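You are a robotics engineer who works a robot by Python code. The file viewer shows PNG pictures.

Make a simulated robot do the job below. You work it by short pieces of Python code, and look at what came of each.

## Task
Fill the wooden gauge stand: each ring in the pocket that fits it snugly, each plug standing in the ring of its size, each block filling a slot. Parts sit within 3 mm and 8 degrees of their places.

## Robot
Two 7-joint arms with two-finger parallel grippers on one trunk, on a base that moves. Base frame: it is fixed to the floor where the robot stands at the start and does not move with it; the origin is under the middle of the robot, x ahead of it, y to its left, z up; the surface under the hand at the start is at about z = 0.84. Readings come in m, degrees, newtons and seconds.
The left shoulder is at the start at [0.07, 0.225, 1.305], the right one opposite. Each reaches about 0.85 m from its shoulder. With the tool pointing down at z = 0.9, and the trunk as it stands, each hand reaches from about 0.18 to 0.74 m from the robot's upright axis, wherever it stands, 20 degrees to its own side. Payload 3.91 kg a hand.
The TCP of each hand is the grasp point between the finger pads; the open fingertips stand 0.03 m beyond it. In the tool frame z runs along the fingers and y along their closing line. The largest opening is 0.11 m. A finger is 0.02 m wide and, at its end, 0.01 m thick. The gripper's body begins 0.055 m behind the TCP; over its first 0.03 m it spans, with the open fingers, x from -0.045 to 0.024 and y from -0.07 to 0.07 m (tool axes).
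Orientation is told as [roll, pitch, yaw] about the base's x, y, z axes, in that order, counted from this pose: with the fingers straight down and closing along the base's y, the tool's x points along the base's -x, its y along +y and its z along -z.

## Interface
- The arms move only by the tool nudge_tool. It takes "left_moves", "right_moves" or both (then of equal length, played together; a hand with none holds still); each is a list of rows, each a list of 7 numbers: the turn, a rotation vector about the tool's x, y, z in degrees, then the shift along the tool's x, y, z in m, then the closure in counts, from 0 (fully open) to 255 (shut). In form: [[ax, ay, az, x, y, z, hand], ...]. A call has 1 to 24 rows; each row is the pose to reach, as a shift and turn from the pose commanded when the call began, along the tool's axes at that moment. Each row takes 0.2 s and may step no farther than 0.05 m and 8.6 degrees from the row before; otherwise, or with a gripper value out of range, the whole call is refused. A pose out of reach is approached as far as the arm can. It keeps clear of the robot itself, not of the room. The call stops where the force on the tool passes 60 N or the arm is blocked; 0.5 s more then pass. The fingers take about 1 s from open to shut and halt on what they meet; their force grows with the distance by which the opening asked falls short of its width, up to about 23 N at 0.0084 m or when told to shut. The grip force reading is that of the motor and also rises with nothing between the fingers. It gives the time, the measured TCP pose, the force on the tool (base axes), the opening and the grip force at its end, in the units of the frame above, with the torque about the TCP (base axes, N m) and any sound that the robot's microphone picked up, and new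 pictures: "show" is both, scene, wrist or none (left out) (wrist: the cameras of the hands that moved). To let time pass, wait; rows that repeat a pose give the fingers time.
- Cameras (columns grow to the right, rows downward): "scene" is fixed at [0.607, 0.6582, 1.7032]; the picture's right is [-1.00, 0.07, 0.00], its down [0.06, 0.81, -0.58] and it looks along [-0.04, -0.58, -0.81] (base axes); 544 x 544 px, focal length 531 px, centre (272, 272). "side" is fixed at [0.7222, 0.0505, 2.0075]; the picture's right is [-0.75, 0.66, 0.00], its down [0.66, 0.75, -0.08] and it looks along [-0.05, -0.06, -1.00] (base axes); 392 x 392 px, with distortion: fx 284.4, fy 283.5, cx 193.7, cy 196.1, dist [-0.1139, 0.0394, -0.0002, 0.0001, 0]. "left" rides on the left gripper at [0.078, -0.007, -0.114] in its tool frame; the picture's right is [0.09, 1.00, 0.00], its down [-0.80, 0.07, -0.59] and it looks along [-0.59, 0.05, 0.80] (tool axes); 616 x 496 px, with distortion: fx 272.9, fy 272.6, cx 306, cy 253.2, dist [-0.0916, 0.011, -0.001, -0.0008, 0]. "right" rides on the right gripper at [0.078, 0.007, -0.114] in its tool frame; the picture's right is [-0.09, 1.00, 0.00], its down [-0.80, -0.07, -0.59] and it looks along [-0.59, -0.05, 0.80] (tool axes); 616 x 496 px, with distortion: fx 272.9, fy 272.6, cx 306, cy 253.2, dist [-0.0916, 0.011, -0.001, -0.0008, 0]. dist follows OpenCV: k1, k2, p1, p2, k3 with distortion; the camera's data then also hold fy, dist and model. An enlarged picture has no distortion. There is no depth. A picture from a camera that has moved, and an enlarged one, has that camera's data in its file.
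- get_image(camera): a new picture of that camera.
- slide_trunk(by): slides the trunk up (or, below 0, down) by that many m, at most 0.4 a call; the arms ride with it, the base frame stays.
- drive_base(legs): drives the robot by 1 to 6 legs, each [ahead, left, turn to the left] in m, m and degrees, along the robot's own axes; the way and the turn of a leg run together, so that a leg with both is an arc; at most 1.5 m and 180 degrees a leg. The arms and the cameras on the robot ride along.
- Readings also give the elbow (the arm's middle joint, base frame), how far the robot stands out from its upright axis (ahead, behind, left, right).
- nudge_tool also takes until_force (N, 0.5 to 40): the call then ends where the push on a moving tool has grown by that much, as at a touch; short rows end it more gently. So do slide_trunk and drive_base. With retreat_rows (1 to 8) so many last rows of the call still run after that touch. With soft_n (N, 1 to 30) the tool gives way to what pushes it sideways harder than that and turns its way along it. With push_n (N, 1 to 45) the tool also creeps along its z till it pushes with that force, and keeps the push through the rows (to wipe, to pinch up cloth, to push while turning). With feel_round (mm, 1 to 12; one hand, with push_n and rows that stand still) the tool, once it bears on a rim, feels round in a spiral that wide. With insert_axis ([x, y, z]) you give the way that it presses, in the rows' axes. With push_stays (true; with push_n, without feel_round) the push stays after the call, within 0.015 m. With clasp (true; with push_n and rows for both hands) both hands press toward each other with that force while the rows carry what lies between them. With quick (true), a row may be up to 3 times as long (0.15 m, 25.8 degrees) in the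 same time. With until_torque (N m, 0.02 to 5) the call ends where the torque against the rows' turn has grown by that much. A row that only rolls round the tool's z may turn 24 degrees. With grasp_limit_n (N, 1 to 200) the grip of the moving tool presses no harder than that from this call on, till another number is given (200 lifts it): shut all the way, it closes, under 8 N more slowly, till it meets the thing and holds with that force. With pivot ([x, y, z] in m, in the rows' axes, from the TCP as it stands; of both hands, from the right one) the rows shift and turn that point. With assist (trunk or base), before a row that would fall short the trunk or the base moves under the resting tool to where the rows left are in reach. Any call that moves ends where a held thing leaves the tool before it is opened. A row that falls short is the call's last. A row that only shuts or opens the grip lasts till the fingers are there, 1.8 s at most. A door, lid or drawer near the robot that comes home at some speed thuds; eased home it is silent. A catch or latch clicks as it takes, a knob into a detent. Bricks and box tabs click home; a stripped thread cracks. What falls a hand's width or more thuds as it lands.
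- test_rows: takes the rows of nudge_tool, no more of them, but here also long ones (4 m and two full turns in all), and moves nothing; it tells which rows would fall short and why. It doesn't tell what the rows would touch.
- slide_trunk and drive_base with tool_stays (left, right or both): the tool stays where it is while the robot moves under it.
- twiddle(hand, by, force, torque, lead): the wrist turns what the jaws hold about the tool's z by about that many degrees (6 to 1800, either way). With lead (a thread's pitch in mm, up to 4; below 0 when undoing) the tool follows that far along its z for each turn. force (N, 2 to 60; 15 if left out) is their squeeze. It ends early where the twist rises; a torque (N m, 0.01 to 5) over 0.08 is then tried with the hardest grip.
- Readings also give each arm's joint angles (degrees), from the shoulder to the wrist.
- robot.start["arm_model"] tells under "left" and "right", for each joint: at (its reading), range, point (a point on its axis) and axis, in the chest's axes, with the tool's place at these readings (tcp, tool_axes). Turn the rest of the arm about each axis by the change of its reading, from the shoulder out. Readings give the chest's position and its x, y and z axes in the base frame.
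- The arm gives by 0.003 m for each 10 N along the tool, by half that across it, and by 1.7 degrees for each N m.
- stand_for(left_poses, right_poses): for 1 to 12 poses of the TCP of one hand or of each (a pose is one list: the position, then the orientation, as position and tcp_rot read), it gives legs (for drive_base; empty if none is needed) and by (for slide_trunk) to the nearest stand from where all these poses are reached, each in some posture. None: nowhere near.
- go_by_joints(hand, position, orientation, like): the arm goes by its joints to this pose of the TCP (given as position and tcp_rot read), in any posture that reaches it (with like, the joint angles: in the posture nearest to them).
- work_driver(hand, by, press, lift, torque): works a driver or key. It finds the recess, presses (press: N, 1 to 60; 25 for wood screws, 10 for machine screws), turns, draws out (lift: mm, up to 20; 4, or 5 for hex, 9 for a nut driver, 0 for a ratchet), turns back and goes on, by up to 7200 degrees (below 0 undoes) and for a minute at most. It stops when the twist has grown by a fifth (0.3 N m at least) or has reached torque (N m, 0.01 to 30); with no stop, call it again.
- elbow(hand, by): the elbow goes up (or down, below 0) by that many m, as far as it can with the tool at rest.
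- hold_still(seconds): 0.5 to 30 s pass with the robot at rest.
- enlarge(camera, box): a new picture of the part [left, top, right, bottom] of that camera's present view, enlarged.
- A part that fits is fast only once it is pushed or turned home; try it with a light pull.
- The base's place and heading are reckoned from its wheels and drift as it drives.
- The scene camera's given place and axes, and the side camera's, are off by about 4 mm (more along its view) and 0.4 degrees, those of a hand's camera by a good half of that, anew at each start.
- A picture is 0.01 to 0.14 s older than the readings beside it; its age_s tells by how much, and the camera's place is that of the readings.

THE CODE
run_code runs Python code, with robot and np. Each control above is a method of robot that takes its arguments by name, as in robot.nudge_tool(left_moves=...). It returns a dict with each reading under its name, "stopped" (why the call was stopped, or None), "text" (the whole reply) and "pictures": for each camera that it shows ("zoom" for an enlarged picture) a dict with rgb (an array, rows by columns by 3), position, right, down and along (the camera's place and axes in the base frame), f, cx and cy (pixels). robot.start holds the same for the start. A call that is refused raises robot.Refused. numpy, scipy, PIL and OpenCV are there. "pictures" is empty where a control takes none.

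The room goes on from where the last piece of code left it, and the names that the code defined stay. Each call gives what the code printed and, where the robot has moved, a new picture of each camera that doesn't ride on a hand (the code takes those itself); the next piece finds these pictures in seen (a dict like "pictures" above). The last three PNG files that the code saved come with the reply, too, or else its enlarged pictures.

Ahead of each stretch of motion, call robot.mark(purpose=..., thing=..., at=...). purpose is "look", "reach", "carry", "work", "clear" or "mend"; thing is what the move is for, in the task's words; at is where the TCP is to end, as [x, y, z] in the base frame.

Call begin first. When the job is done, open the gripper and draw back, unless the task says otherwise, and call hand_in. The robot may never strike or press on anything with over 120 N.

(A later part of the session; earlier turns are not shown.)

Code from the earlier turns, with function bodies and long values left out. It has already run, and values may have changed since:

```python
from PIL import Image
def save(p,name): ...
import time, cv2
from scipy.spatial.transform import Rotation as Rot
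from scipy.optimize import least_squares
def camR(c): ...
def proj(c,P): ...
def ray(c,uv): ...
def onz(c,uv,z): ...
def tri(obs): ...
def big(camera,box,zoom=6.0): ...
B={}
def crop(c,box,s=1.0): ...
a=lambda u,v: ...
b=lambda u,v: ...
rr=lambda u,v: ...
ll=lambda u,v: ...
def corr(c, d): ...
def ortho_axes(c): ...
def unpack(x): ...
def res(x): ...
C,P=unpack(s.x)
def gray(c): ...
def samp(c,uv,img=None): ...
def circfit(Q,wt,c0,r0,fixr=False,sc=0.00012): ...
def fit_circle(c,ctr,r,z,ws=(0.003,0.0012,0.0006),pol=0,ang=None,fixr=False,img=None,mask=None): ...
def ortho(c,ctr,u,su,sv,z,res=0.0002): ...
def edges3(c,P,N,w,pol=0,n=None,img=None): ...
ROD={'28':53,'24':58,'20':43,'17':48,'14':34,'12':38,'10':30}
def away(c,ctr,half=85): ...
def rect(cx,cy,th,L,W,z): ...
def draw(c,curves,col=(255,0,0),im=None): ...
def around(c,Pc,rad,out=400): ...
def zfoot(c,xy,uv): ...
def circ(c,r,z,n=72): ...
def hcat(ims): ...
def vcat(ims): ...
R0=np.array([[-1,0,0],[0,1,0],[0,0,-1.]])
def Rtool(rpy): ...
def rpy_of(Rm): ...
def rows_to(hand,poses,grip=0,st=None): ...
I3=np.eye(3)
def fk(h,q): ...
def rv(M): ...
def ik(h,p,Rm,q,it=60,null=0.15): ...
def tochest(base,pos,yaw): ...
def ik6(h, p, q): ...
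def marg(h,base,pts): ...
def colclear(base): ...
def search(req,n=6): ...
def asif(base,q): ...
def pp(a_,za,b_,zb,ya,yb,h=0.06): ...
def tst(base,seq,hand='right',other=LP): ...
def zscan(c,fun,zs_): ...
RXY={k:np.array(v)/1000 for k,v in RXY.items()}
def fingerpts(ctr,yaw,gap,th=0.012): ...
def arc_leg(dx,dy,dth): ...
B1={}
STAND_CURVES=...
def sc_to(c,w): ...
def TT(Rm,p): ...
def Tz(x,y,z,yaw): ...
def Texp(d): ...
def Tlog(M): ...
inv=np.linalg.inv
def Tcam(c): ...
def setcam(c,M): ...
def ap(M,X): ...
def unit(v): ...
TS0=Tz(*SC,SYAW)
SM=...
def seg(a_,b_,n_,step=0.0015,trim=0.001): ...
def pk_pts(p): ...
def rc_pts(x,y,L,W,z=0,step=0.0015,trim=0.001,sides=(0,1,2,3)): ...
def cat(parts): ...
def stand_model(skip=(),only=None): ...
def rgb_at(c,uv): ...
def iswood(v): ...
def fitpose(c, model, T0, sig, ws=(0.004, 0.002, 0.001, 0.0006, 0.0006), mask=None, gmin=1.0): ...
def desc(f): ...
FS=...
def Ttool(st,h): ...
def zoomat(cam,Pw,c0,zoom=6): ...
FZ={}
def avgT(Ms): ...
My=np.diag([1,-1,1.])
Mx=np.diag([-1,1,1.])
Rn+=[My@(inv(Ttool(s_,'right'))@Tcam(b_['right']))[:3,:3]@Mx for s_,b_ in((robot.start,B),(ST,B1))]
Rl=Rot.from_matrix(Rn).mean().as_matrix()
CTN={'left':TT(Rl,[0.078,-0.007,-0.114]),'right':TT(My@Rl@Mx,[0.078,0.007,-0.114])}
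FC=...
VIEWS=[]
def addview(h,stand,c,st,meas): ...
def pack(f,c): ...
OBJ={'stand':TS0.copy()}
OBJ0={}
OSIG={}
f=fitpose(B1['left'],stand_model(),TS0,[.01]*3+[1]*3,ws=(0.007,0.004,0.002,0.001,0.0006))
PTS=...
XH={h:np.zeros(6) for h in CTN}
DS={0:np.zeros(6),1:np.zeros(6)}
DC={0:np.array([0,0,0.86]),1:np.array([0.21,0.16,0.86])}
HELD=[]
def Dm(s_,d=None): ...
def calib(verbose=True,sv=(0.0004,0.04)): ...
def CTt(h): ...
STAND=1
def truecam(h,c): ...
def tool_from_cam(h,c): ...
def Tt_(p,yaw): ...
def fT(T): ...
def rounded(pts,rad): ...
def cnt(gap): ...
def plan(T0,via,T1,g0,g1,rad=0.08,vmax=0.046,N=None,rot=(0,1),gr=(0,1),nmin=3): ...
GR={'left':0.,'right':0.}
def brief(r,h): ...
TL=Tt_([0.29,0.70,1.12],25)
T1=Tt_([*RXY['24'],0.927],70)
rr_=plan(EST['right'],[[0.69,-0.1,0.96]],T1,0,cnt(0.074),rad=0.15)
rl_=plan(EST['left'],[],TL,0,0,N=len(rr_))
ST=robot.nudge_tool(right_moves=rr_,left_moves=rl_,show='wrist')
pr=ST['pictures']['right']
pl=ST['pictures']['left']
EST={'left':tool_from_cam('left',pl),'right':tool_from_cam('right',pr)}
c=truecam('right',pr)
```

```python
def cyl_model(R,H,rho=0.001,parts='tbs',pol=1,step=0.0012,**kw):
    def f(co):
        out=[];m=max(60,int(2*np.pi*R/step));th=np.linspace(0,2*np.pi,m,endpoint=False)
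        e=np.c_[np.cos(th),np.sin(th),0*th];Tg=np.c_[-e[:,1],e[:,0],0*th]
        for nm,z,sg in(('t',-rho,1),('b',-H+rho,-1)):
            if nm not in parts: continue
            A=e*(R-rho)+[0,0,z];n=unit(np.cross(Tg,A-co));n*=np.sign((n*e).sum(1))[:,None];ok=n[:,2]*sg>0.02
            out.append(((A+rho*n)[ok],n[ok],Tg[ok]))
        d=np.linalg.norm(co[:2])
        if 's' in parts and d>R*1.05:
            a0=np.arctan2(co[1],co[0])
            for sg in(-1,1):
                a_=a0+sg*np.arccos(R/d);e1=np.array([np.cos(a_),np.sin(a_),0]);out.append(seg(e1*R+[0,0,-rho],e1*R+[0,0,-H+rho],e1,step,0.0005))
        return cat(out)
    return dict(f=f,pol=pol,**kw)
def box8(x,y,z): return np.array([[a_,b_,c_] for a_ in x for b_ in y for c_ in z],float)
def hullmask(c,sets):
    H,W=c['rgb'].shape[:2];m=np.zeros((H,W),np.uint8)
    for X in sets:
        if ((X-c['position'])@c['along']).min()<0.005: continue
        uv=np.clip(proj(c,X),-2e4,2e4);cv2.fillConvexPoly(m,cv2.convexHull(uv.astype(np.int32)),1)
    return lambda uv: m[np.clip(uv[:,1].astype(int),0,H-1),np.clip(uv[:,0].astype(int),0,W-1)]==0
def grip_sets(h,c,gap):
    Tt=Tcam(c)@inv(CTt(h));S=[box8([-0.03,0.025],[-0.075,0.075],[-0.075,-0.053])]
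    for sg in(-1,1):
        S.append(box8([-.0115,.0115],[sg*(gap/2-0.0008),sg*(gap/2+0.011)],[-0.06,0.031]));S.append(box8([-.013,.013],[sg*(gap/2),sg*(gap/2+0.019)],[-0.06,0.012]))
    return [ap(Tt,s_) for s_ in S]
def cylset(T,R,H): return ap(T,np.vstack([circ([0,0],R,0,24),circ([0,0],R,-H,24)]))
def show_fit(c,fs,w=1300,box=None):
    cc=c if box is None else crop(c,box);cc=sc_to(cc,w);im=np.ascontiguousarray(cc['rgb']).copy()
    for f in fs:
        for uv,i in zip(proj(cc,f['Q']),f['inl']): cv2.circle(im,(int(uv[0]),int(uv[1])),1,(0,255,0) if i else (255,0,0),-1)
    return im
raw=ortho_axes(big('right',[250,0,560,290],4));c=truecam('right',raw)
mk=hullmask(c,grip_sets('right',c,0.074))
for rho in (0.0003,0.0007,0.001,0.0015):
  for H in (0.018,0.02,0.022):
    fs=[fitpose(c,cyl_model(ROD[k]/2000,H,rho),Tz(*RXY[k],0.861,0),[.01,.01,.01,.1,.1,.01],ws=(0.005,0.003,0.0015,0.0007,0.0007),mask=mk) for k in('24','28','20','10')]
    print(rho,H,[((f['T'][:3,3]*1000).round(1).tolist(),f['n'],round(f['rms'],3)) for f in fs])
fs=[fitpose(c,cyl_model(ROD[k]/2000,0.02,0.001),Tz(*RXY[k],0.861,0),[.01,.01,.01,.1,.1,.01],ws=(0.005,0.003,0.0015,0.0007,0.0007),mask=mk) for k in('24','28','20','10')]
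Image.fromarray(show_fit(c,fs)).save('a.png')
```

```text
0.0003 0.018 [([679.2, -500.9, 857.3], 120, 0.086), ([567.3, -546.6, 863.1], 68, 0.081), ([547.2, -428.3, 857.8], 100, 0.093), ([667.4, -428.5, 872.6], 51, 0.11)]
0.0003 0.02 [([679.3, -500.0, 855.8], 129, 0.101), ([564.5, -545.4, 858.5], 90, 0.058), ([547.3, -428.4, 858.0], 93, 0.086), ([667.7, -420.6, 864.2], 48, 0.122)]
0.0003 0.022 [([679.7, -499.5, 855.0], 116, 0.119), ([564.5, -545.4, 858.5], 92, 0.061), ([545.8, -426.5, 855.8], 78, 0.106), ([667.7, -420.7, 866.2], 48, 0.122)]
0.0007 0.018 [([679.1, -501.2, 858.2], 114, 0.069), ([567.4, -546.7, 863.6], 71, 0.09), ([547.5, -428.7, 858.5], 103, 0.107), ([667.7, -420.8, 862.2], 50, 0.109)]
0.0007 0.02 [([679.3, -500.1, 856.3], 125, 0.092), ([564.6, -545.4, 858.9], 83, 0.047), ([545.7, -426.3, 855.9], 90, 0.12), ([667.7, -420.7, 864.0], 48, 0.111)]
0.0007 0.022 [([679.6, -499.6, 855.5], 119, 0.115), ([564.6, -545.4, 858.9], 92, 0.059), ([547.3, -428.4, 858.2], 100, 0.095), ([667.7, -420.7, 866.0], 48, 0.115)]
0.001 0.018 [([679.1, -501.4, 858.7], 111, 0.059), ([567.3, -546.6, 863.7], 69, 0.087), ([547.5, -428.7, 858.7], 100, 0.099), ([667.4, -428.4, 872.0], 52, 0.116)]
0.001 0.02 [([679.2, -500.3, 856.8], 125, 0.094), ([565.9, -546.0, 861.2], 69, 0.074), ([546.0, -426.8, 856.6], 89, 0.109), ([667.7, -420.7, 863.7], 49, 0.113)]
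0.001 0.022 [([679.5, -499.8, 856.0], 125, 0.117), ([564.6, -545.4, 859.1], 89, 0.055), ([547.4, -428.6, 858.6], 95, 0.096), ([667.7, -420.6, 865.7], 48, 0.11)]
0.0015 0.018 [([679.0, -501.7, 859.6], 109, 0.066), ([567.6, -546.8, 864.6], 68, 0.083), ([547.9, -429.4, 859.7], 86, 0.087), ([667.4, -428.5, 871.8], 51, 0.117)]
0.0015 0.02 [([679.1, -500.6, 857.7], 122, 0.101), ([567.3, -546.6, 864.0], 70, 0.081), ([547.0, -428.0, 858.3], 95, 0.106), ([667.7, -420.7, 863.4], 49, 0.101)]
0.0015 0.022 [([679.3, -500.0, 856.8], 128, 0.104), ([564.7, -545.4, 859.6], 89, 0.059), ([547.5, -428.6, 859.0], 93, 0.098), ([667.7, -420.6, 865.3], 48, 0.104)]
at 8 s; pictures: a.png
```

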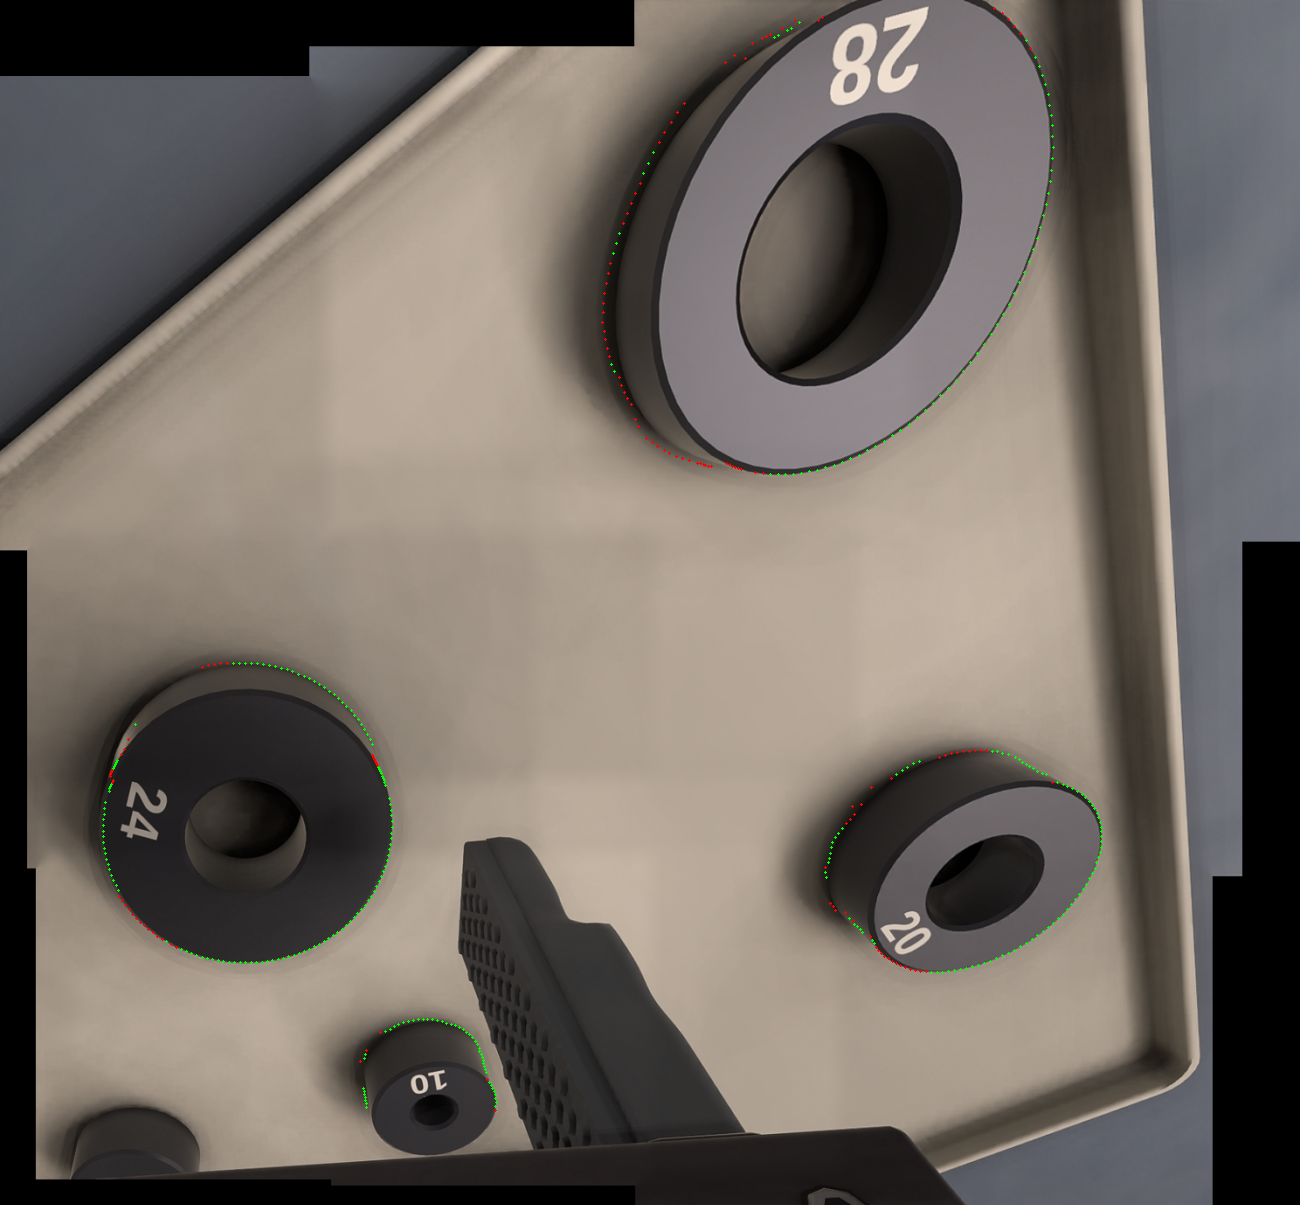

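```python
def ring_model(R,H=0.02,ch=0.0008,parts='ts',pol=1,step=0.001,**kw):
    def f(co):
        out=[];m=max(60,int(2*np.pi*R/step));th=np.linspace(0,2*np.pi,m,endpoint=False)
        e=np.c_[np.cos(th),np.sin(th),0*th];Tg=np.c_[-e[:,1],e[:,0],0*th]
        for nm,sg in(('t',1),('b',-1)):
            if nm not in parts: continue
            z0=0 if sg>0 else -H
            A=e*R+[0,0,z0-sg*ch];n=unit(np.cross(Tg,A-co));n*=np.sign((n*e).sum(1))[:,None];ok=n[:,2]*sg>0.02
            hi=n[:,2]*sg>0.7071;A[hi]=(e*(R-ch)+[0,0,z0])[hi]
            out.append((A[ok],n[ok],Tg[ok]))
        d=np.linalg.norm(co[:2])
        if 's' in parts and d>R*1.05:
            a0=np.arctan2(co[1],co[0])
            for sg in(-1,1):
                a_=a0+sg*np.arccos(R/d);e1=np.array([np.cos(a_),np.sin(a_),0]);out.append(seg(e1*R+[0,0,-ch],e1*R+[0,0,-H*0.5],e1,step,0.0003))
        return cat(out)
    return dict(f=f,pol=pol,**kw)
def grip_sets(h,c,gap):
    Tt=Tcam(c)@inv(CTt(h));S=[box8([-0.03,0.0205],[-0.075,0.075],[-0.07,-0.0545])]
    for sg in(-1,1):
        S.append(box8([-.011,.011],[sg*(gap/2-0.0006),sg*(gap/2+0.011)],[-0.06,0.031]));S.append(box8([-.012,.012],[sg*(gap/2),sg*(gap/2+0.018)],[-0.06,0.012]))
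    return [ap(Tt,s_) for s_ in S]
mk=hullmask(c,grip_sets('right',c,0.074))
for k,x0 in(('28',(0.5646,-0.5454)),('20',(0.5473,-0.4285))):
    for z in (0.859,0.861):
        f1=fit_circle(c,x0,ROD[k]/2000-0.0008,z,pol=-1,ws=(0.003,0.001,0.0005));f2=fit_circle(c,f1['c'],int(k)/2000+0.001,z,pol=1,ws=(0.001,0.0005))
        print(k,z,[((f['c']*1000).round(2),round(f['r']*2000,2),f['inl'].round(2)) for f in(f1,f2)])
for ch in(0.0005,0.0008,0.0011):
    fs=[fitpose(c,ring_model(ROD[k]/2000,ch=ch),Tz(*(RXY[k]+[0.002,0.005]),0.859,0),[.01,.01,.01,.1,.1,.01],ws=(0.003,0.0015,0.0007,0.0007),mask=mk) for k in('24','28','20','10')]
    print(ch,[((f['T'][:3,3]*1000).round(1).tolist(),f['n'],f['ntot'],round(f['rms'],3)) for f in fs])
z28=zoomat('right',[0.5646,-0.5454,0.858],pr);z24=zoomat('right',[0.679,-0.501,0.858],pr,5)
Image.fromarray(np.clip(hcat([z28['rgb'],z24['rgb']]).astype(float)*1.7,0,255).astype(np.uint8)).save('a.png')
```

```text
28 0.859 [(array([ 564.51, -545.36]), np.float64(51.31), np.float64(0.93)), (array([ 564.5 , -545.36]), np.float64(29.81), np.float64(1.0))]
28 0.861 [(array([ 565.44, -545.68]), np.float64(50.72), np.float64(0.93)), (array([ 565.43, -545.69]), np.float64(29.47), np.float64(1.0))]
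20 0.859 [(array([ 547.54, -428.76]), np.float64(41.15), np.float64(0.72)), (array([ 547.5, -428.7]), np.float64(21.73), np.float64(1.0))]
20 0.861 [(array([ 548.67, -430.41]), np.float64(40.68), np.float64(0.72)), (array([ 548.62, -430.35]), np.float64(21.48), np.float64(1.0))]
0.0005 [([679.3, -500.1, 856.2], 108, 128, 0.082), ([564.5, -545.4, 858.7], 94, 98, 0.037), ([547.2, -428.4, 858.2], 85, 90, 0.054), ([667.7, -417.3, 857.7], 61, 68, 0.083)]
0.0008 [([679.3, -500.1, 856.5], 109, 128, 0.085), ([564.5, -545.4, 859.0], 94, 98, 0.035), ([547.3, -428.4, 858.5], 85, 90, 0.051), ([667.7, -417.3, 858.0], 61, 68, 0.08)]
0.0011 [([679.3, -500.1, 856.9], 108, 126, 0.087), ([564.5, -545.4, 859.3], 93, 96, 0.035), ([547.3, -428.4, 858.9], 84, 88, 0.056), ([667.7, -417.3, 858.3], 59, 66, 0.075)]
at 8 s; pictures: a.png
```

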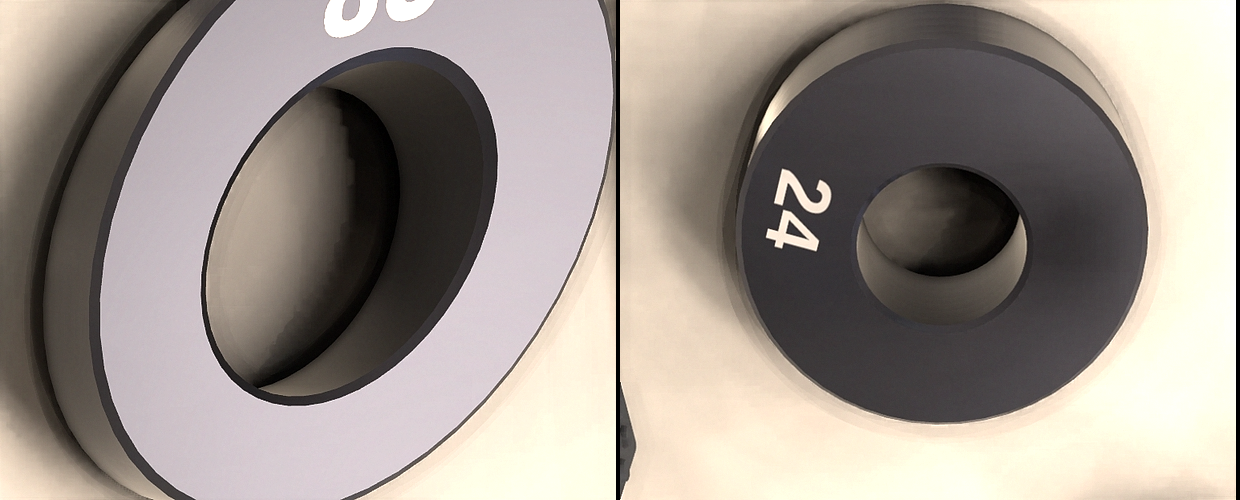

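```python
RH=0.018
f=fitpose(c,ring_model(0.029,RH,parts='ts'),Tz(0.679,-0.5014,0.8587,0),[.01,.01,.0001,.05,.05,.01],ws=(0.002,0.001,0.0007),mask=mk);print(desc(f))
def tool_true(h,c): return Tcam(c)@inv(CTt(h))
EST['right']=tool_true('right',c);print(fT(EST['right']))
def run(h,rows,purpose,thing,T1,test=True,**kw):
    global ST
    if test:
        t=robot.test_rows(**{h+'_moves':rows})['text']
        if 'every row is in reach' not in t: raise RuntimeError(t)
    robot.mark(purpose=purpose,thing=thing,at=[float(v) for v in (inv(Dm(STAND))@T1)[:3,3]])
    ST=robot.nudge_tool(**{h+'_moves':rows},**kw);GR[h]=rows[-1][6];EST[h]=T1.copy();print(purpose,thing,len(rows),brief(ST,h));return ST
T1=Tt_(f['T'][:3,3]+[0,0,0.03-0.0085],70)
rows=plan(EST['right'],[],T1,GR['right'],GR['right'],nmin=4);rows.append(rows[-1][:6]+[255.])
run('right',rows,'reach','ring 24',T1,show='wrist')
pr=ST['pictures']['right'];print(fT(T1),fT(tool_from_cam('right',pr)),fT(Dm(1)@Ttool(ST,'right')))
z=zoomat('right',ap(Ttool(ST,'right'),[0,0,0.025]),pr,3.2);save(z,'a.png')
```

```text
p [ 679.08 -501.38  858.7 ] rpy [-0.  0. -0.] n 97/126 rms 0.045 sd [0.04 0.08 0.1 ]
[ 679.7 -504.2  922.9][-2.70e-01  2.00e-02  6.99e+01]
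reach ring 24 5 None | t 10.9 pos [0.6748, -0.5045, 0.8842] rot [0.4, 0.0, 69.7] F [0.9, -0.9, 1.2] gap 0.0571 grip 22.6 q [71, 80, -126, 37, -47, 38, 11] {}
[ 679.1 -501.4  880.2][ 0.  0. 70.] [ 676.8 -503.4  881. ][4.400e-01 3.000e-02 7.017e+01] [ 676.9 -504.   883. ][ 4.700e-01 -6.000e-02  6.999e+01]
at 11 s; pictures: scene, side, a.png
```

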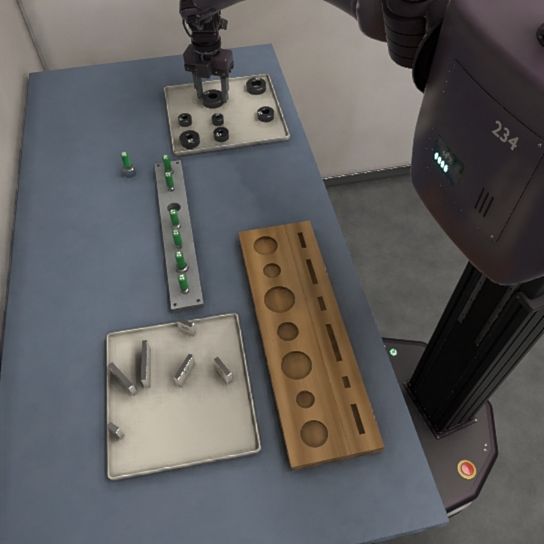

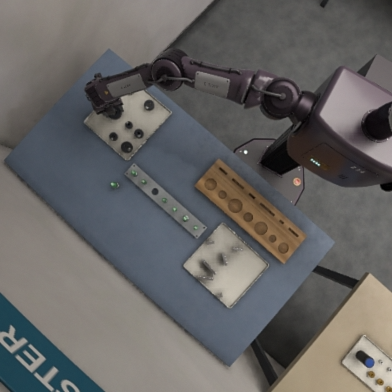

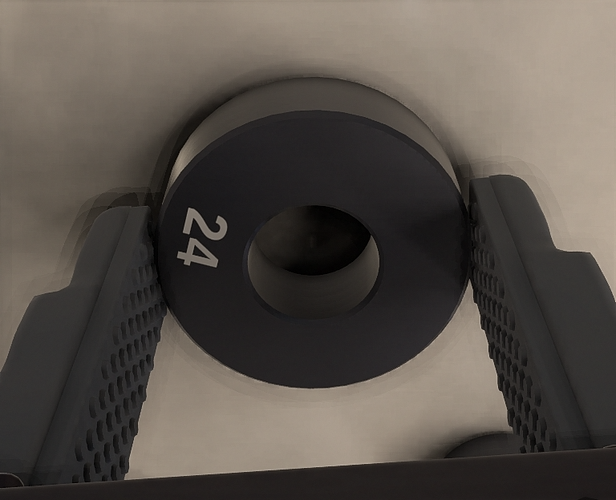

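```python
c_prev=c;raw_prev=raw
fs0={k:fitpose(c_prev,ring_model(ROD[k]/2000,RH),Tz(*(RXY[k]+[0.002,0.005]),0.8587,0),[.01,.01,.0001,.05,.05,.01],ws=(0.003,0.0015,0.0007,0.0007),mask=mk) for k in('28','20','10')}
raw=ortho_axes(big('right',[200,0,616,290],4));c=truecam('right',raw);mk=hullmask(c,grip_sets('right',c,0.0571))
fs=[]
for k in('28','20','10'):
    try:
        f2=fitpose(c,ring_model(ROD[k]/2000,RH),fs0[k]['T'],[.01,.01,.01,.05,.05,.01],ws=(0.003,0.0015,0.0007,0.0007),mask=mk);fs.append(f2)
        print(k,desc(fs0[k]));print(k,desc(f2))
    except Exception as e: print(k,e)
Tt=tool_true('right',c);FLIP=TT(R0,[0,0,0])
fh=fitpose(c,ring_model(0.029,RH,parts='ts'),Tt@TT(R0,[0,0,0.0215]),[.01,.01,.01,.05,.05,.01],ws=(0.003,0.0015,0.0007,0.0007),mask=mk);print(desc(fh),(inv(Tt)@fh['T'])[:3,3]*1000)
fh=fitpose(c,ring_model(0.029,RH,parts='tsb'),Tt@TT(R0,[0,0,0.0215]),[.01,.01,.01,.05,.05,.01],ws=(0.003,0.0015,0.0007,0.0007),mask=mk);print(desc(fh),(inv(Tt)@fh['T'])[:3,3]*1000)
Image.fromarray(show_fit(c,fs+[fh])).save('a.png')
```

```text
28 p [ 564.33 -545.3   858.73] rpy [-0.  0. -0.] n 96/96 rms 0.046 sd [0.07 0.04 0.09]
28 p [ 563.5  -546.28  859.37] rpy [-0.  0. -0.] n 52/75 rms 0.028 sd [0.64 0.42 0.99]
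20 p [ 547.37 -428.55  858.69] rpy [-0.  0. -0.] n 83/88 rms 0.048 sd [0.08 0.11 0.1 ]
20 p [ 546.   -429.13  858.46] rpy [-0.01  0.01 -0.  ] n 85/88 rms 0.035 sd [0.21 0.3  0.24]
10 cannot convert float NaN to integer
p [ 677.45 -501.17  857.74] rpy [4.400e-01 4.000e-02 7.017e+01] n 78/82 rms 0.072 sd [0.25 0.06 0.29] [-2.31493966e+00 -1.13517968e-03  2.32966922e+01]
p [ 677.29 -501.72  858.44] rpy [4.400e-01 3.000e-02 7.017e+01] n 96/149 rms 0.043 sd [0.1  0.05 0.14] [-1.73459385 -0.02626464 22.5950366 ]
at 11 s; pictures: a.png
```

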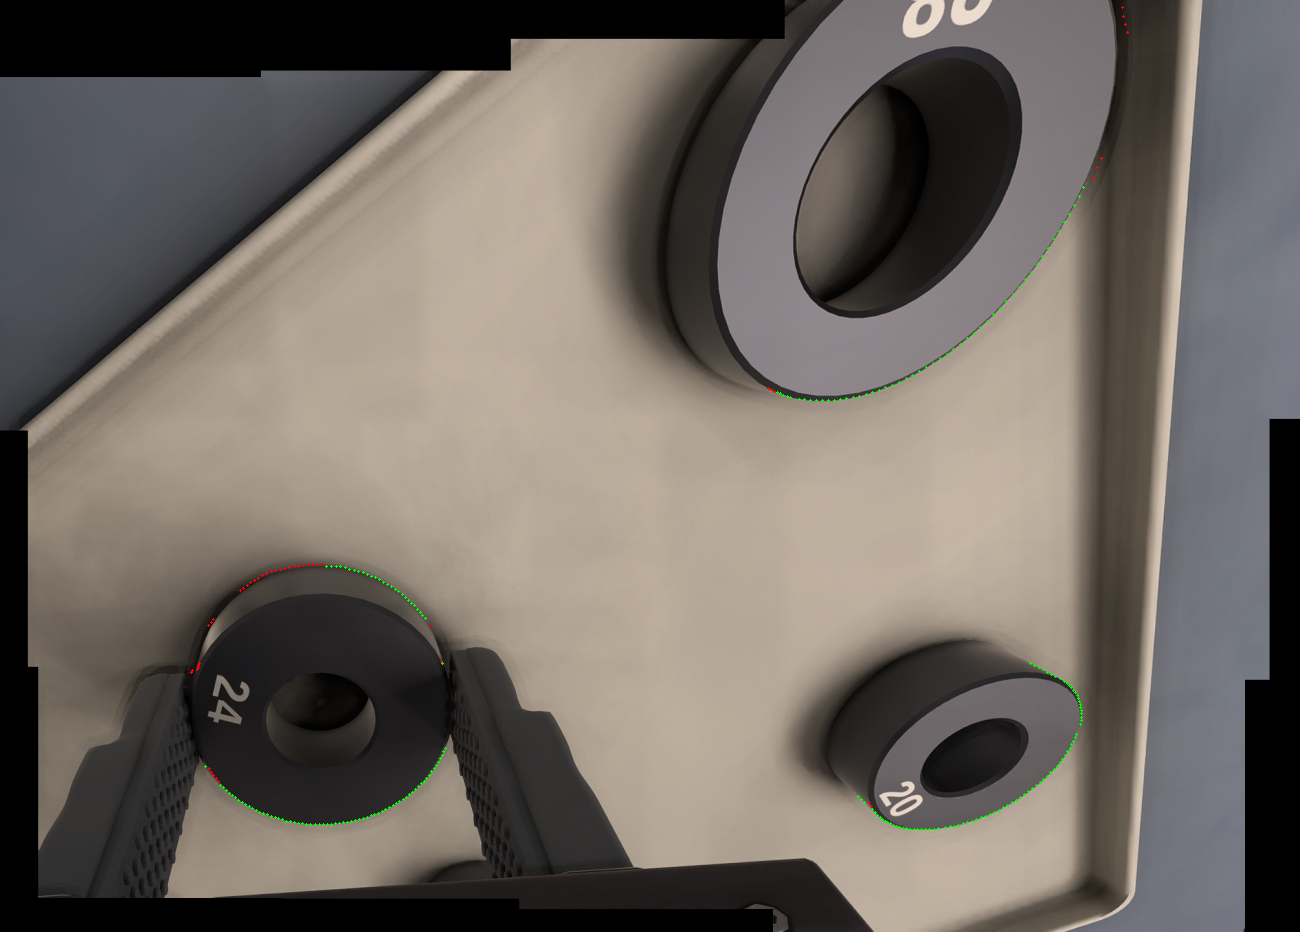

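```python
CMD={'right':TT(Rtool([0.25,0,70.05]),[0.677,-0.5033,0.8825]),'left':TL.copy()}
def blend(A,Bm,w): return A@Texp(w*Tlog(inv(A)@Bm))
LOG=[];PIC={}
def rowT(r_): return TT(Rot.from_rotvec(np.radians(r_[:3])).as_matrix(),r_[3:6])
def run(h,rows,purpose,thing,test=True,w=0.25,**kw):
    global ST
    if test:
        t=robot.test_rows(**{h+'_moves':rows})['text']
        if 'every row is in reach' not in t: raise RuntimeError(t)
    T1=CMD[h]@rowT(rows[-1])
    robot.mark(purpose=purpose,thing=thing,at=[float(v) for v in (inv(Dm(STAND))@T1)[:3,3]])
    kw.setdefault('show','wrist')
    ST=robot.nudge_tool(**{h+'_moves':rows},**kw);GR[h]=rows[-1][6]
    Tm=Dm(STAND)@Ttool(ST,h);Tr=Tm
    if h in ST['pictures']: PIC[h]=ST['pictures'][h];Tm=blend(Tm,tool_from_cam(h,PIC[h]),0.5)
    CMD[h]=blend(T1,Tm,1.0 if ST['stopped'] else w);LOG.append((purpose,thing,T1,Tr,Tm,ST['stopped']))
    print(purpose,thing,len(rows),brief(ST,h),'| err',((Tm[:3,3]-T1[:3,3])*1000).round(1),(rpy_of(Tm[:3,:3])-rpy_of(T1[:3,:3])).round(2));return ST
def pockT(i): return OBJ['stand']@Tz(*SM['pock'][i][:2],0,0)
held=np.array([-0.0017,0,0.0226])
yaw=70;tgt=pockT(2)[:3,3]+[0,0,0.015+RH];T1=Tt_(tgt-Rtool([0,0,yaw])@held,yaw)
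p0=CMD['right'][:3,3]
rows=plan(CMD['right'],[[p0[0],p0[1],0.95],[T1[0,3],T1[1,3],0.95]],T1,255,255,rad=[(0.055,0.1),(0.08,0.024)])
run('right',rows,'carry','ring 24')
raw=ortho_axes(big('right',[100,0,560,290],4));c=truecam('right',raw)
Image.fromarray(draw(sc_to(c,1400),STAND_CURVES)).save('a.png')
```

```text
carry ring 24 18 None | t 15.6 pos [0.5553, 0.1244, 0.9202] rot [-0.1, -0.3, 69.8] F [0.4, 0.3, -2.9] gap 0.0571 grip 22.7 q [86, 42, -113, 125, -69, -17, 119] {} | err [-1.7  2.3  2.2] [-0.06 -0.28  0.09]
at 16 s; pictures: scene, side, a.png
```

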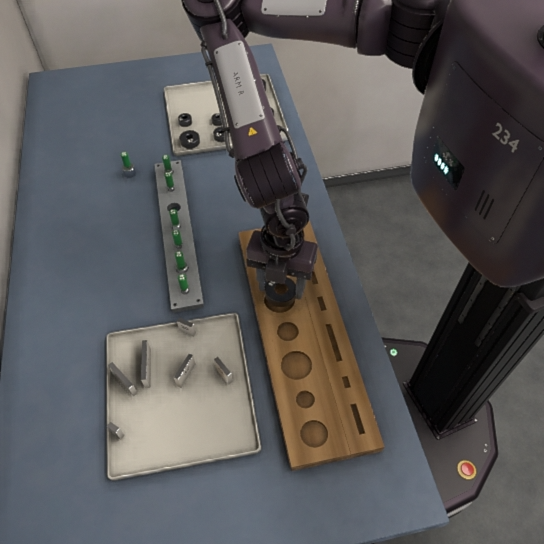

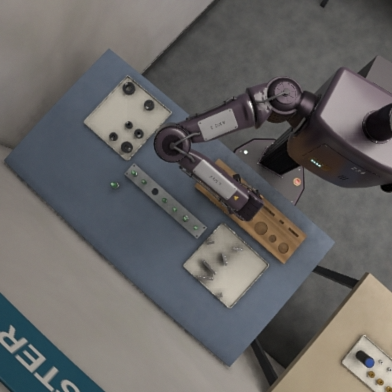

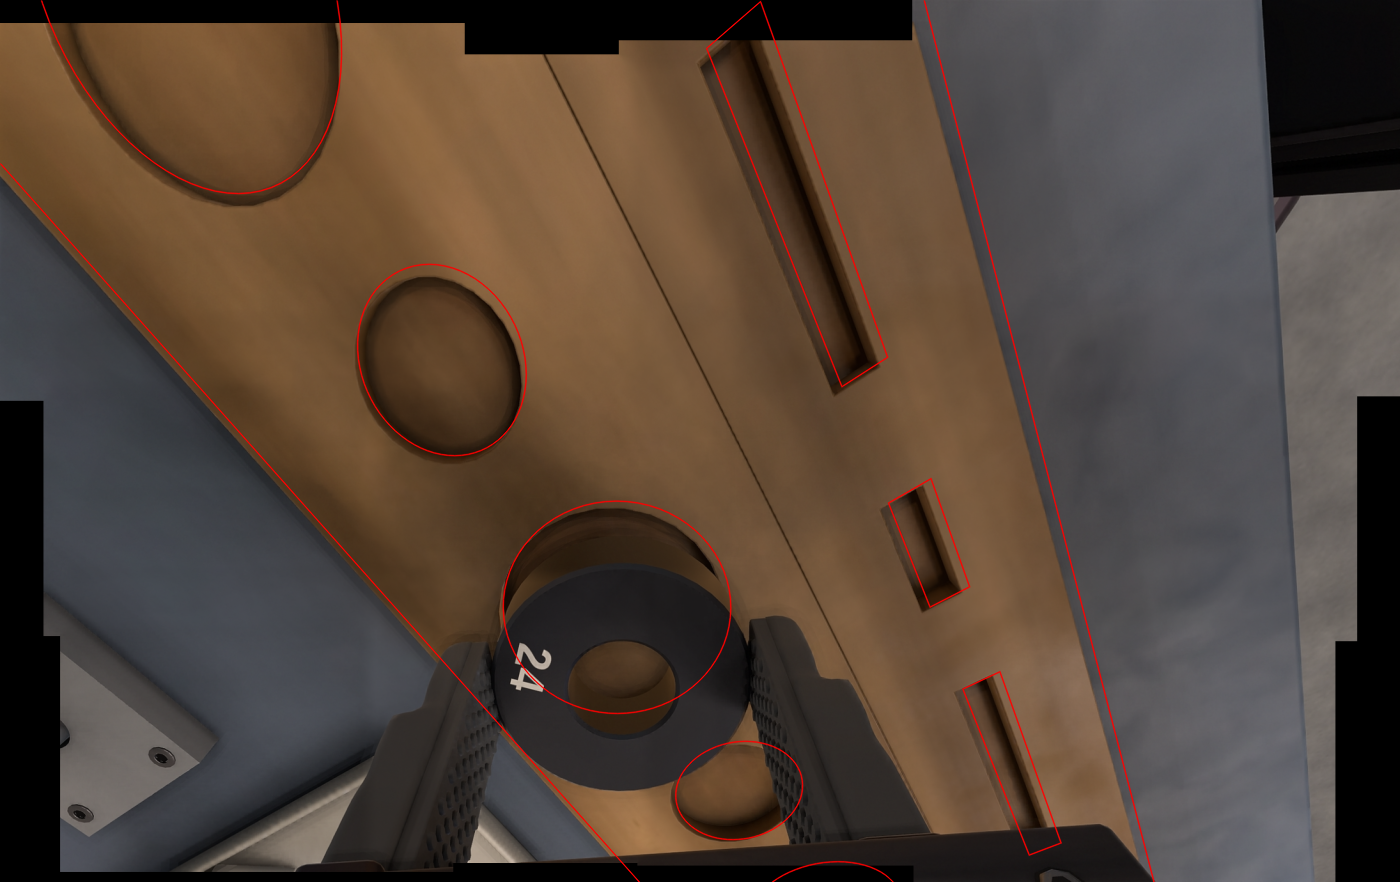

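```python
def rbimg(c):
    if '_rb' not in c or c['_rb'].shape!=c['rgb'].shape[:2]:
        v=cv2.GaussianBlur(c['rgb'].astype(np.float32),(0,0),0.8);c['_rb']=200*(v[...,0]-v[...,2])/(v[...,0]+v[...,2]+20)
    return c['_rb']
def ringtop_model(R,ch=0.0007,rb=None,step=0.001):
    def f(co):
        m=max(60,int(2*np.pi*R/step));th=np.linspace(0,2*np.pi,m,endpoint=False)
        e=np.c_[np.cos(th),np.sin(th),0*th];Tg=np.c_[-e[:,1],e[:,0],0*th]
        A=e*R+[0,0,-ch];n=unit(np.cross(Tg,A-co));n*=np.sign((n*e).sum(1))[:,None]
        hi=n[:,2]>0.7071;A[hi]=(e*(R-ch))[hi];out=[(A,e,Tg)]
        if rb:
            A=e*rb+[0,0,-ch];n=unit(np.cross(Tg,A-co));n*=-np.sign((n*e).sum(1))[:,None];hi=n[:,2]>0.7071;A[hi]=(e*(rb+ch))[hi];out.append((A[::2],-e[::2],Tg[::2]))
        return cat(out)
    return dict(f=f,pol=1,img=rbimg)
def fit_stand(h,c,sets,skip=(),ws=(0.004,0.003,0.002,0.001,0.0006,0.0006)):
    return fitpose(c,stand_model(skip),OBJ['stand'],[.004]*3+[.3]*3,ws=ws,mask=hullmask(c,sets),gmin=0.6)
Tt=tool_true('right',c);Th=Tt@TT(R0,held);gs=grip_sets('right',c,0.0571)
fh=fitpose(c,ringtop_model(0.029),Th,[.003,.003,.003,1,1,.01],ws=(0.002,0.001,0.0006,0.0006),mask=hullmask(c,gs));print(desc(fh),Tlog(inv(Tt@FLIP)@fh['T']).round(4))
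fh=fitpose(c,ringtop_model(0.029),Th,[.003,.003,.003,.2,.2,.01],ws=(0.002,0.001,0.0006,0.0006),mask=hullmask(c,gs));print(desc(fh),(inv(Tt)@fh['T'])[:3,3]*1000)
fb=fit_circle(c,fh['T'][:2,3],0.0123,fh['T'][2,3]-0.0007,pol=-1,ws=(0.001,0.0005),img=rbimg(c));print(fb['c'],fb['r']*2000,fb['inl'])
fS=fit_stand('right',c,gs+[cylset(fh['T'],0.030,RH+0.001)]);print(desc(fS))
rel=inv(fS['T']@Tz(*SM['pock'][2][:2],0,0))@fh['T'];print('ring in pocket frame',rel[:3,3]*1000,Rot.from_matrix(rel[:3,:3]).as_euler('xyz',degrees=True))
Image.fromarray(show_fit(c,[fS,fh],1400)).save('a.png')
```

```text
p [557.45 124.9  896.22] rpy [-0.91 -0.42 70.09] n 140/140 rms 0.058 sd [0.11 0.04 0.23] [ 0.0021 -0.0001 -0.0235 -0.0143 -0.0038 -0.    ]
p [557.44 124.77 896.46] rpy [-0.43 -0.22 70.09] n 141/141 rms 0.078 sd [0.09 0.04 0.18] [-2.0047884  -0.1513896  23.23423387]
[0.55728009 0.12488464] 24.287025662537047 1.0
p [523.76 182.77 860.53] rpy [-7.000e-02  1.800e-01  9.742e+01] n 469/602 rms 0.075 sd [0.03 0.03 0.06]
ring in pocket frame [ 0.88562105  2.15825838 35.70491411] [ -0.28258305  -0.34184186 -27.33471348]
at 16 s; pictures: a.png
```

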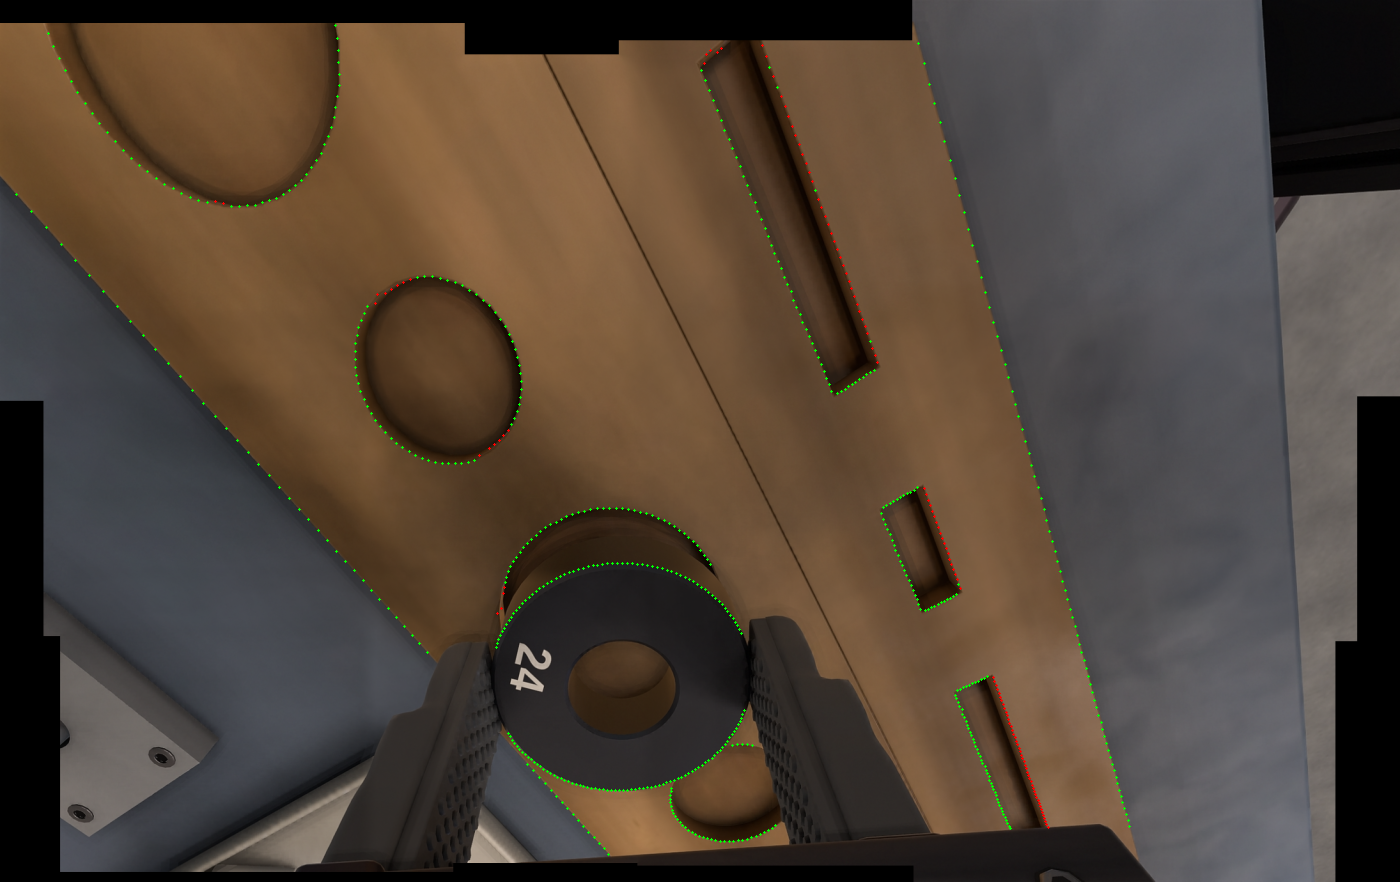

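```python
addview('right',1,raw,ST,{'stand':pack(fS,None)});HELD.append(('right',fh['rel'][:3,3].copy()))
def down_rows(h,dxy,dz,gap0,fine=0.003,rot=None):
    # dxy lateral (world), dz total depth, gap0 free height before the rim
    Rc=CMD[h][:3,:3];zs_=[];z=0;free=max(gap0-0.002,0.0)
    n1=max(1,int(np.ceil(free/0.005)));n2=max(1,int(np.ceil((dz-free)/fine)))
    zs_=list(np.linspace(0,free,n1+1)[1:])+list(np.linspace(free,dz,n2+1)[1:]);nl=max(1,min(2,n1-1));w=np.zeros(3) if rot is None else rot
    return [[float(v) for v in[*(w*min(1,(i+1)/nl)),*(Rc.T@np.r_[np.array(dxy)*min(1,(i+1)/nl),-z]),GR[h]]] for i,z in enumerate(zs_)]
Tp=fS['T']@Tz(*SM['pock'][2][:2],0,0);bot=ap(fh['T'],[0,0,-RH]);d=Tp[:3,3]-bot;print(d*1000)
rows=down_rows('right',d[:2],-d[2]+0.008+0.0005,-d[2])
run('right',rows,'carry','ring 24',until_force=12)
raw=ortho_axes(big('right',[150,0,500,290],4));c=truecam('right',raw)
Tt=tool_true('right',c);gs=grip_sets('right',c,0.0571)
fh=fitpose(c,ringtop_model(0.029),Tt@TT(R0,[-0.002,0,0.0232]),[.003,.003,.003,.5,.5,.01],ws=(0.002,0.001,0.0006,0.0006),mask=hullmask(c,gs));print(desc(fh),(inv(Tt)@fh['T'])[:3,3]*1000)
fS=fit_stand('right',c,gs+[cylset(fh['T'],0.031,RH+0.001)]);print(desc(fS))
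rel=inv(fS['T']@Tz(*SM['pock'][2][:2],0,0))@fh['T'];print('ring in pocket frame',rel[:3,3]*1000,Rot.from_matrix(rel[:3,:3]).as_euler('xyz',degrees=True))
Image.fromarray(show_fit(c,[fS,fh],1000)).save('a.png')
```

```text
[  2.162943    -0.72218772 -17.69995819]
carry ring 24 8 stopped in row 8 (right hand): the force on the tool changed by as much as was asked; the commanded pose now lies on the row's line, as far along as the tool got | t 18.1 pos [0.5578, 0.1214, 0.8983] rot [-0.1, -0.6, 69.9] F [-0.9, 1.9, -1.9] gap 0.0569 grip 22.5 q [83, 42, -115, 123, -66, -20, 115] {} | err [-1.7 -0.2  6.1] [-0.05 -0.55  0.22]
p [559.08 125.15 869.15] rpy [ 7.000e-02 -1.300e-01  7.029e+01] n 41/150 rms 0.104 sd [0.25 0.11 0.46] [-4.56050101  0.16633282 29.00651238]
p [522.11 181.89 861.8 ] rpy [-0.1   0.23 97.51] n 307/419 rms 0.083 sd [0.03 0.03 0.07]
ring in pocket frame [ 1.7376447  -1.14260451  7.05138819] [  0.26891678  -0.28874872 -27.22404645]
at 18 s; pictures: scene, side, a.png
```

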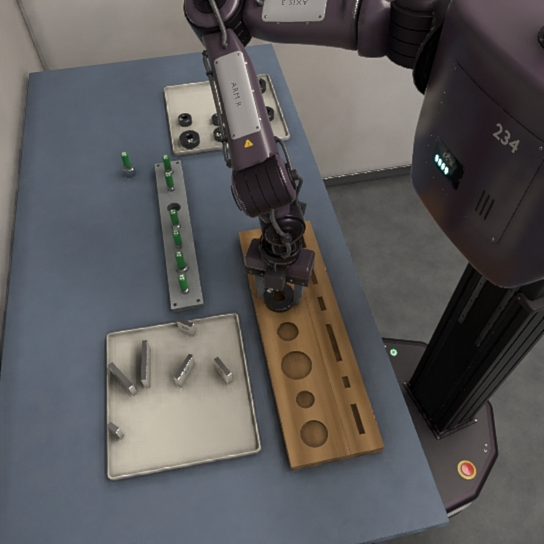

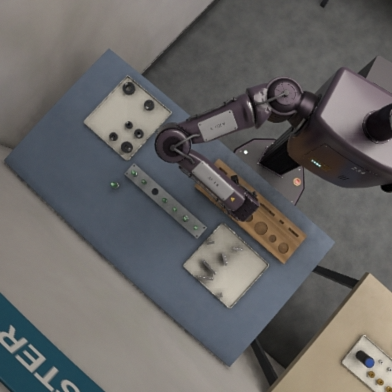

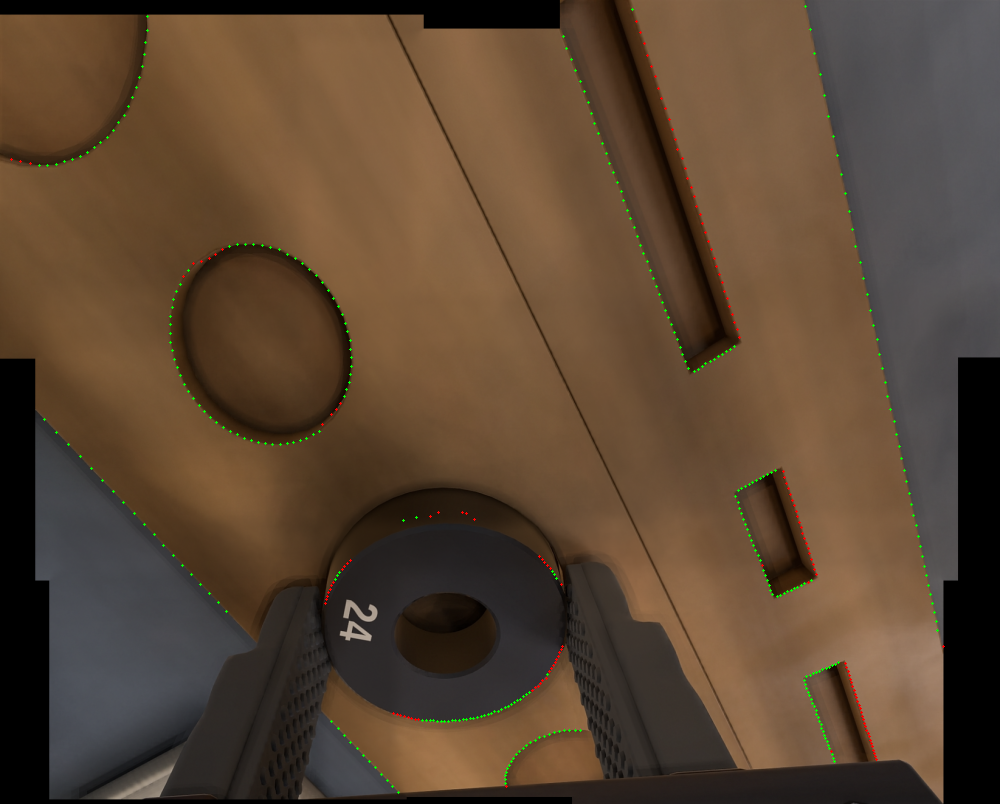

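```python
best=None
for a_ in(-12,-8,-4,4,8):
    f_=fitpose(c,ringtop_model(0.029,rb=0.0122),Tt@TT(R0,[-0.002,0,0.0232])@Texp([0,0,0,0,np.radians(a_),0]),[.003,.003,.003,2,8,.01],ws=(0.003,0.002,0.001,0.0006,0.0006),mask=hullmask(c,gs))
    print(a_,desc(f_))
    if best is None or f_['n']>best['n']: best=f_
fh=best;print('in tool',Tlog(inv(Tt@FLIP)@fh['T']).round(4))
Tp=fS['T']@Tz(*SM['pock'][2][:2],0,0);rel=inv(Tp)@fh['T'];print('ring in pocket frame',rel[:3,3]*1000,Rot.from_matrix(rel[:3,:3]).as_euler('xyz',degrees=True))
print('bottom',ap(rel,[0,0,-RH])*1000,'tool',(inv(Tp)@Tt)[:3,3]*1000, ST['right_wrist_torque'])
print('tool true now',fT(OBJ['stand']@inv(fS['T'])@Tt),'before',fT(OBJ['stand']@inv(VIEWS[-1]['meas']['stand']['rel'])@inv(CTt('right'))))
zs_=zoomat('scene',pockT(2)[:3,3]+[0,0,0.01],seen['scene'])
Image.fromarray(hcat([show_fit(c,[fh],700,box=np.r_[proj(c,fh['T'][:3,3])-300,proj(c,fh['T'][:3,3])+300]),np.clip(zs_['rgb']*1.6,0,255).astype(np.uint8)])).save('a.png')
```

```text
-12 p [558.79 123.83 874.32] rpy [-1.27  6.5  70.08] n 196/232 rms 0.092 sd [0.17 0.03 0.25]
-8 p [558.79 123.84 874.31] rpy [-1.26  6.49 70.13] n 195/232 rms 0.091 sd [0.17 0.03 0.25]
-4 p [558.79 123.84 874.3 ] rpy [-1.24  6.49 70.17] n 197/232 rms 0.092 sd [0.17 0.03 0.25]
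4 p [558.79 123.85 874.28] rpy [-1.21  6.47 70.25] n 197/232 rms 0.092 sd [0.17 0.03 0.25]
8 p [558.79 123.86 874.27] rpy [-1.2   6.47 70.29] n 197/232 rms 0.092 sd [0.17 0.03 0.25]
in tool [ 0.0033 -0.     -0.0238 -0.0199  0.1234 -0.0007]
ring in pocket frame [ 0.46178333 -0.69314147 12.19671308] [ -1.04520692   6.32854051 -27.32370071]
bottom [-1.45139358 -0.07425279 -5.69062129] tool [-2.7498327   0.92307751 35.99614766] [0.03, 0.03, 0.0]
tool true now [557.2 120.  898. ][ 0.1  -0.74 70.25] before [554.6 121.5 920.9][ 5.000e-02 -3.300e-01  7.014e+01]
at 18 s; pictures: a.png
```

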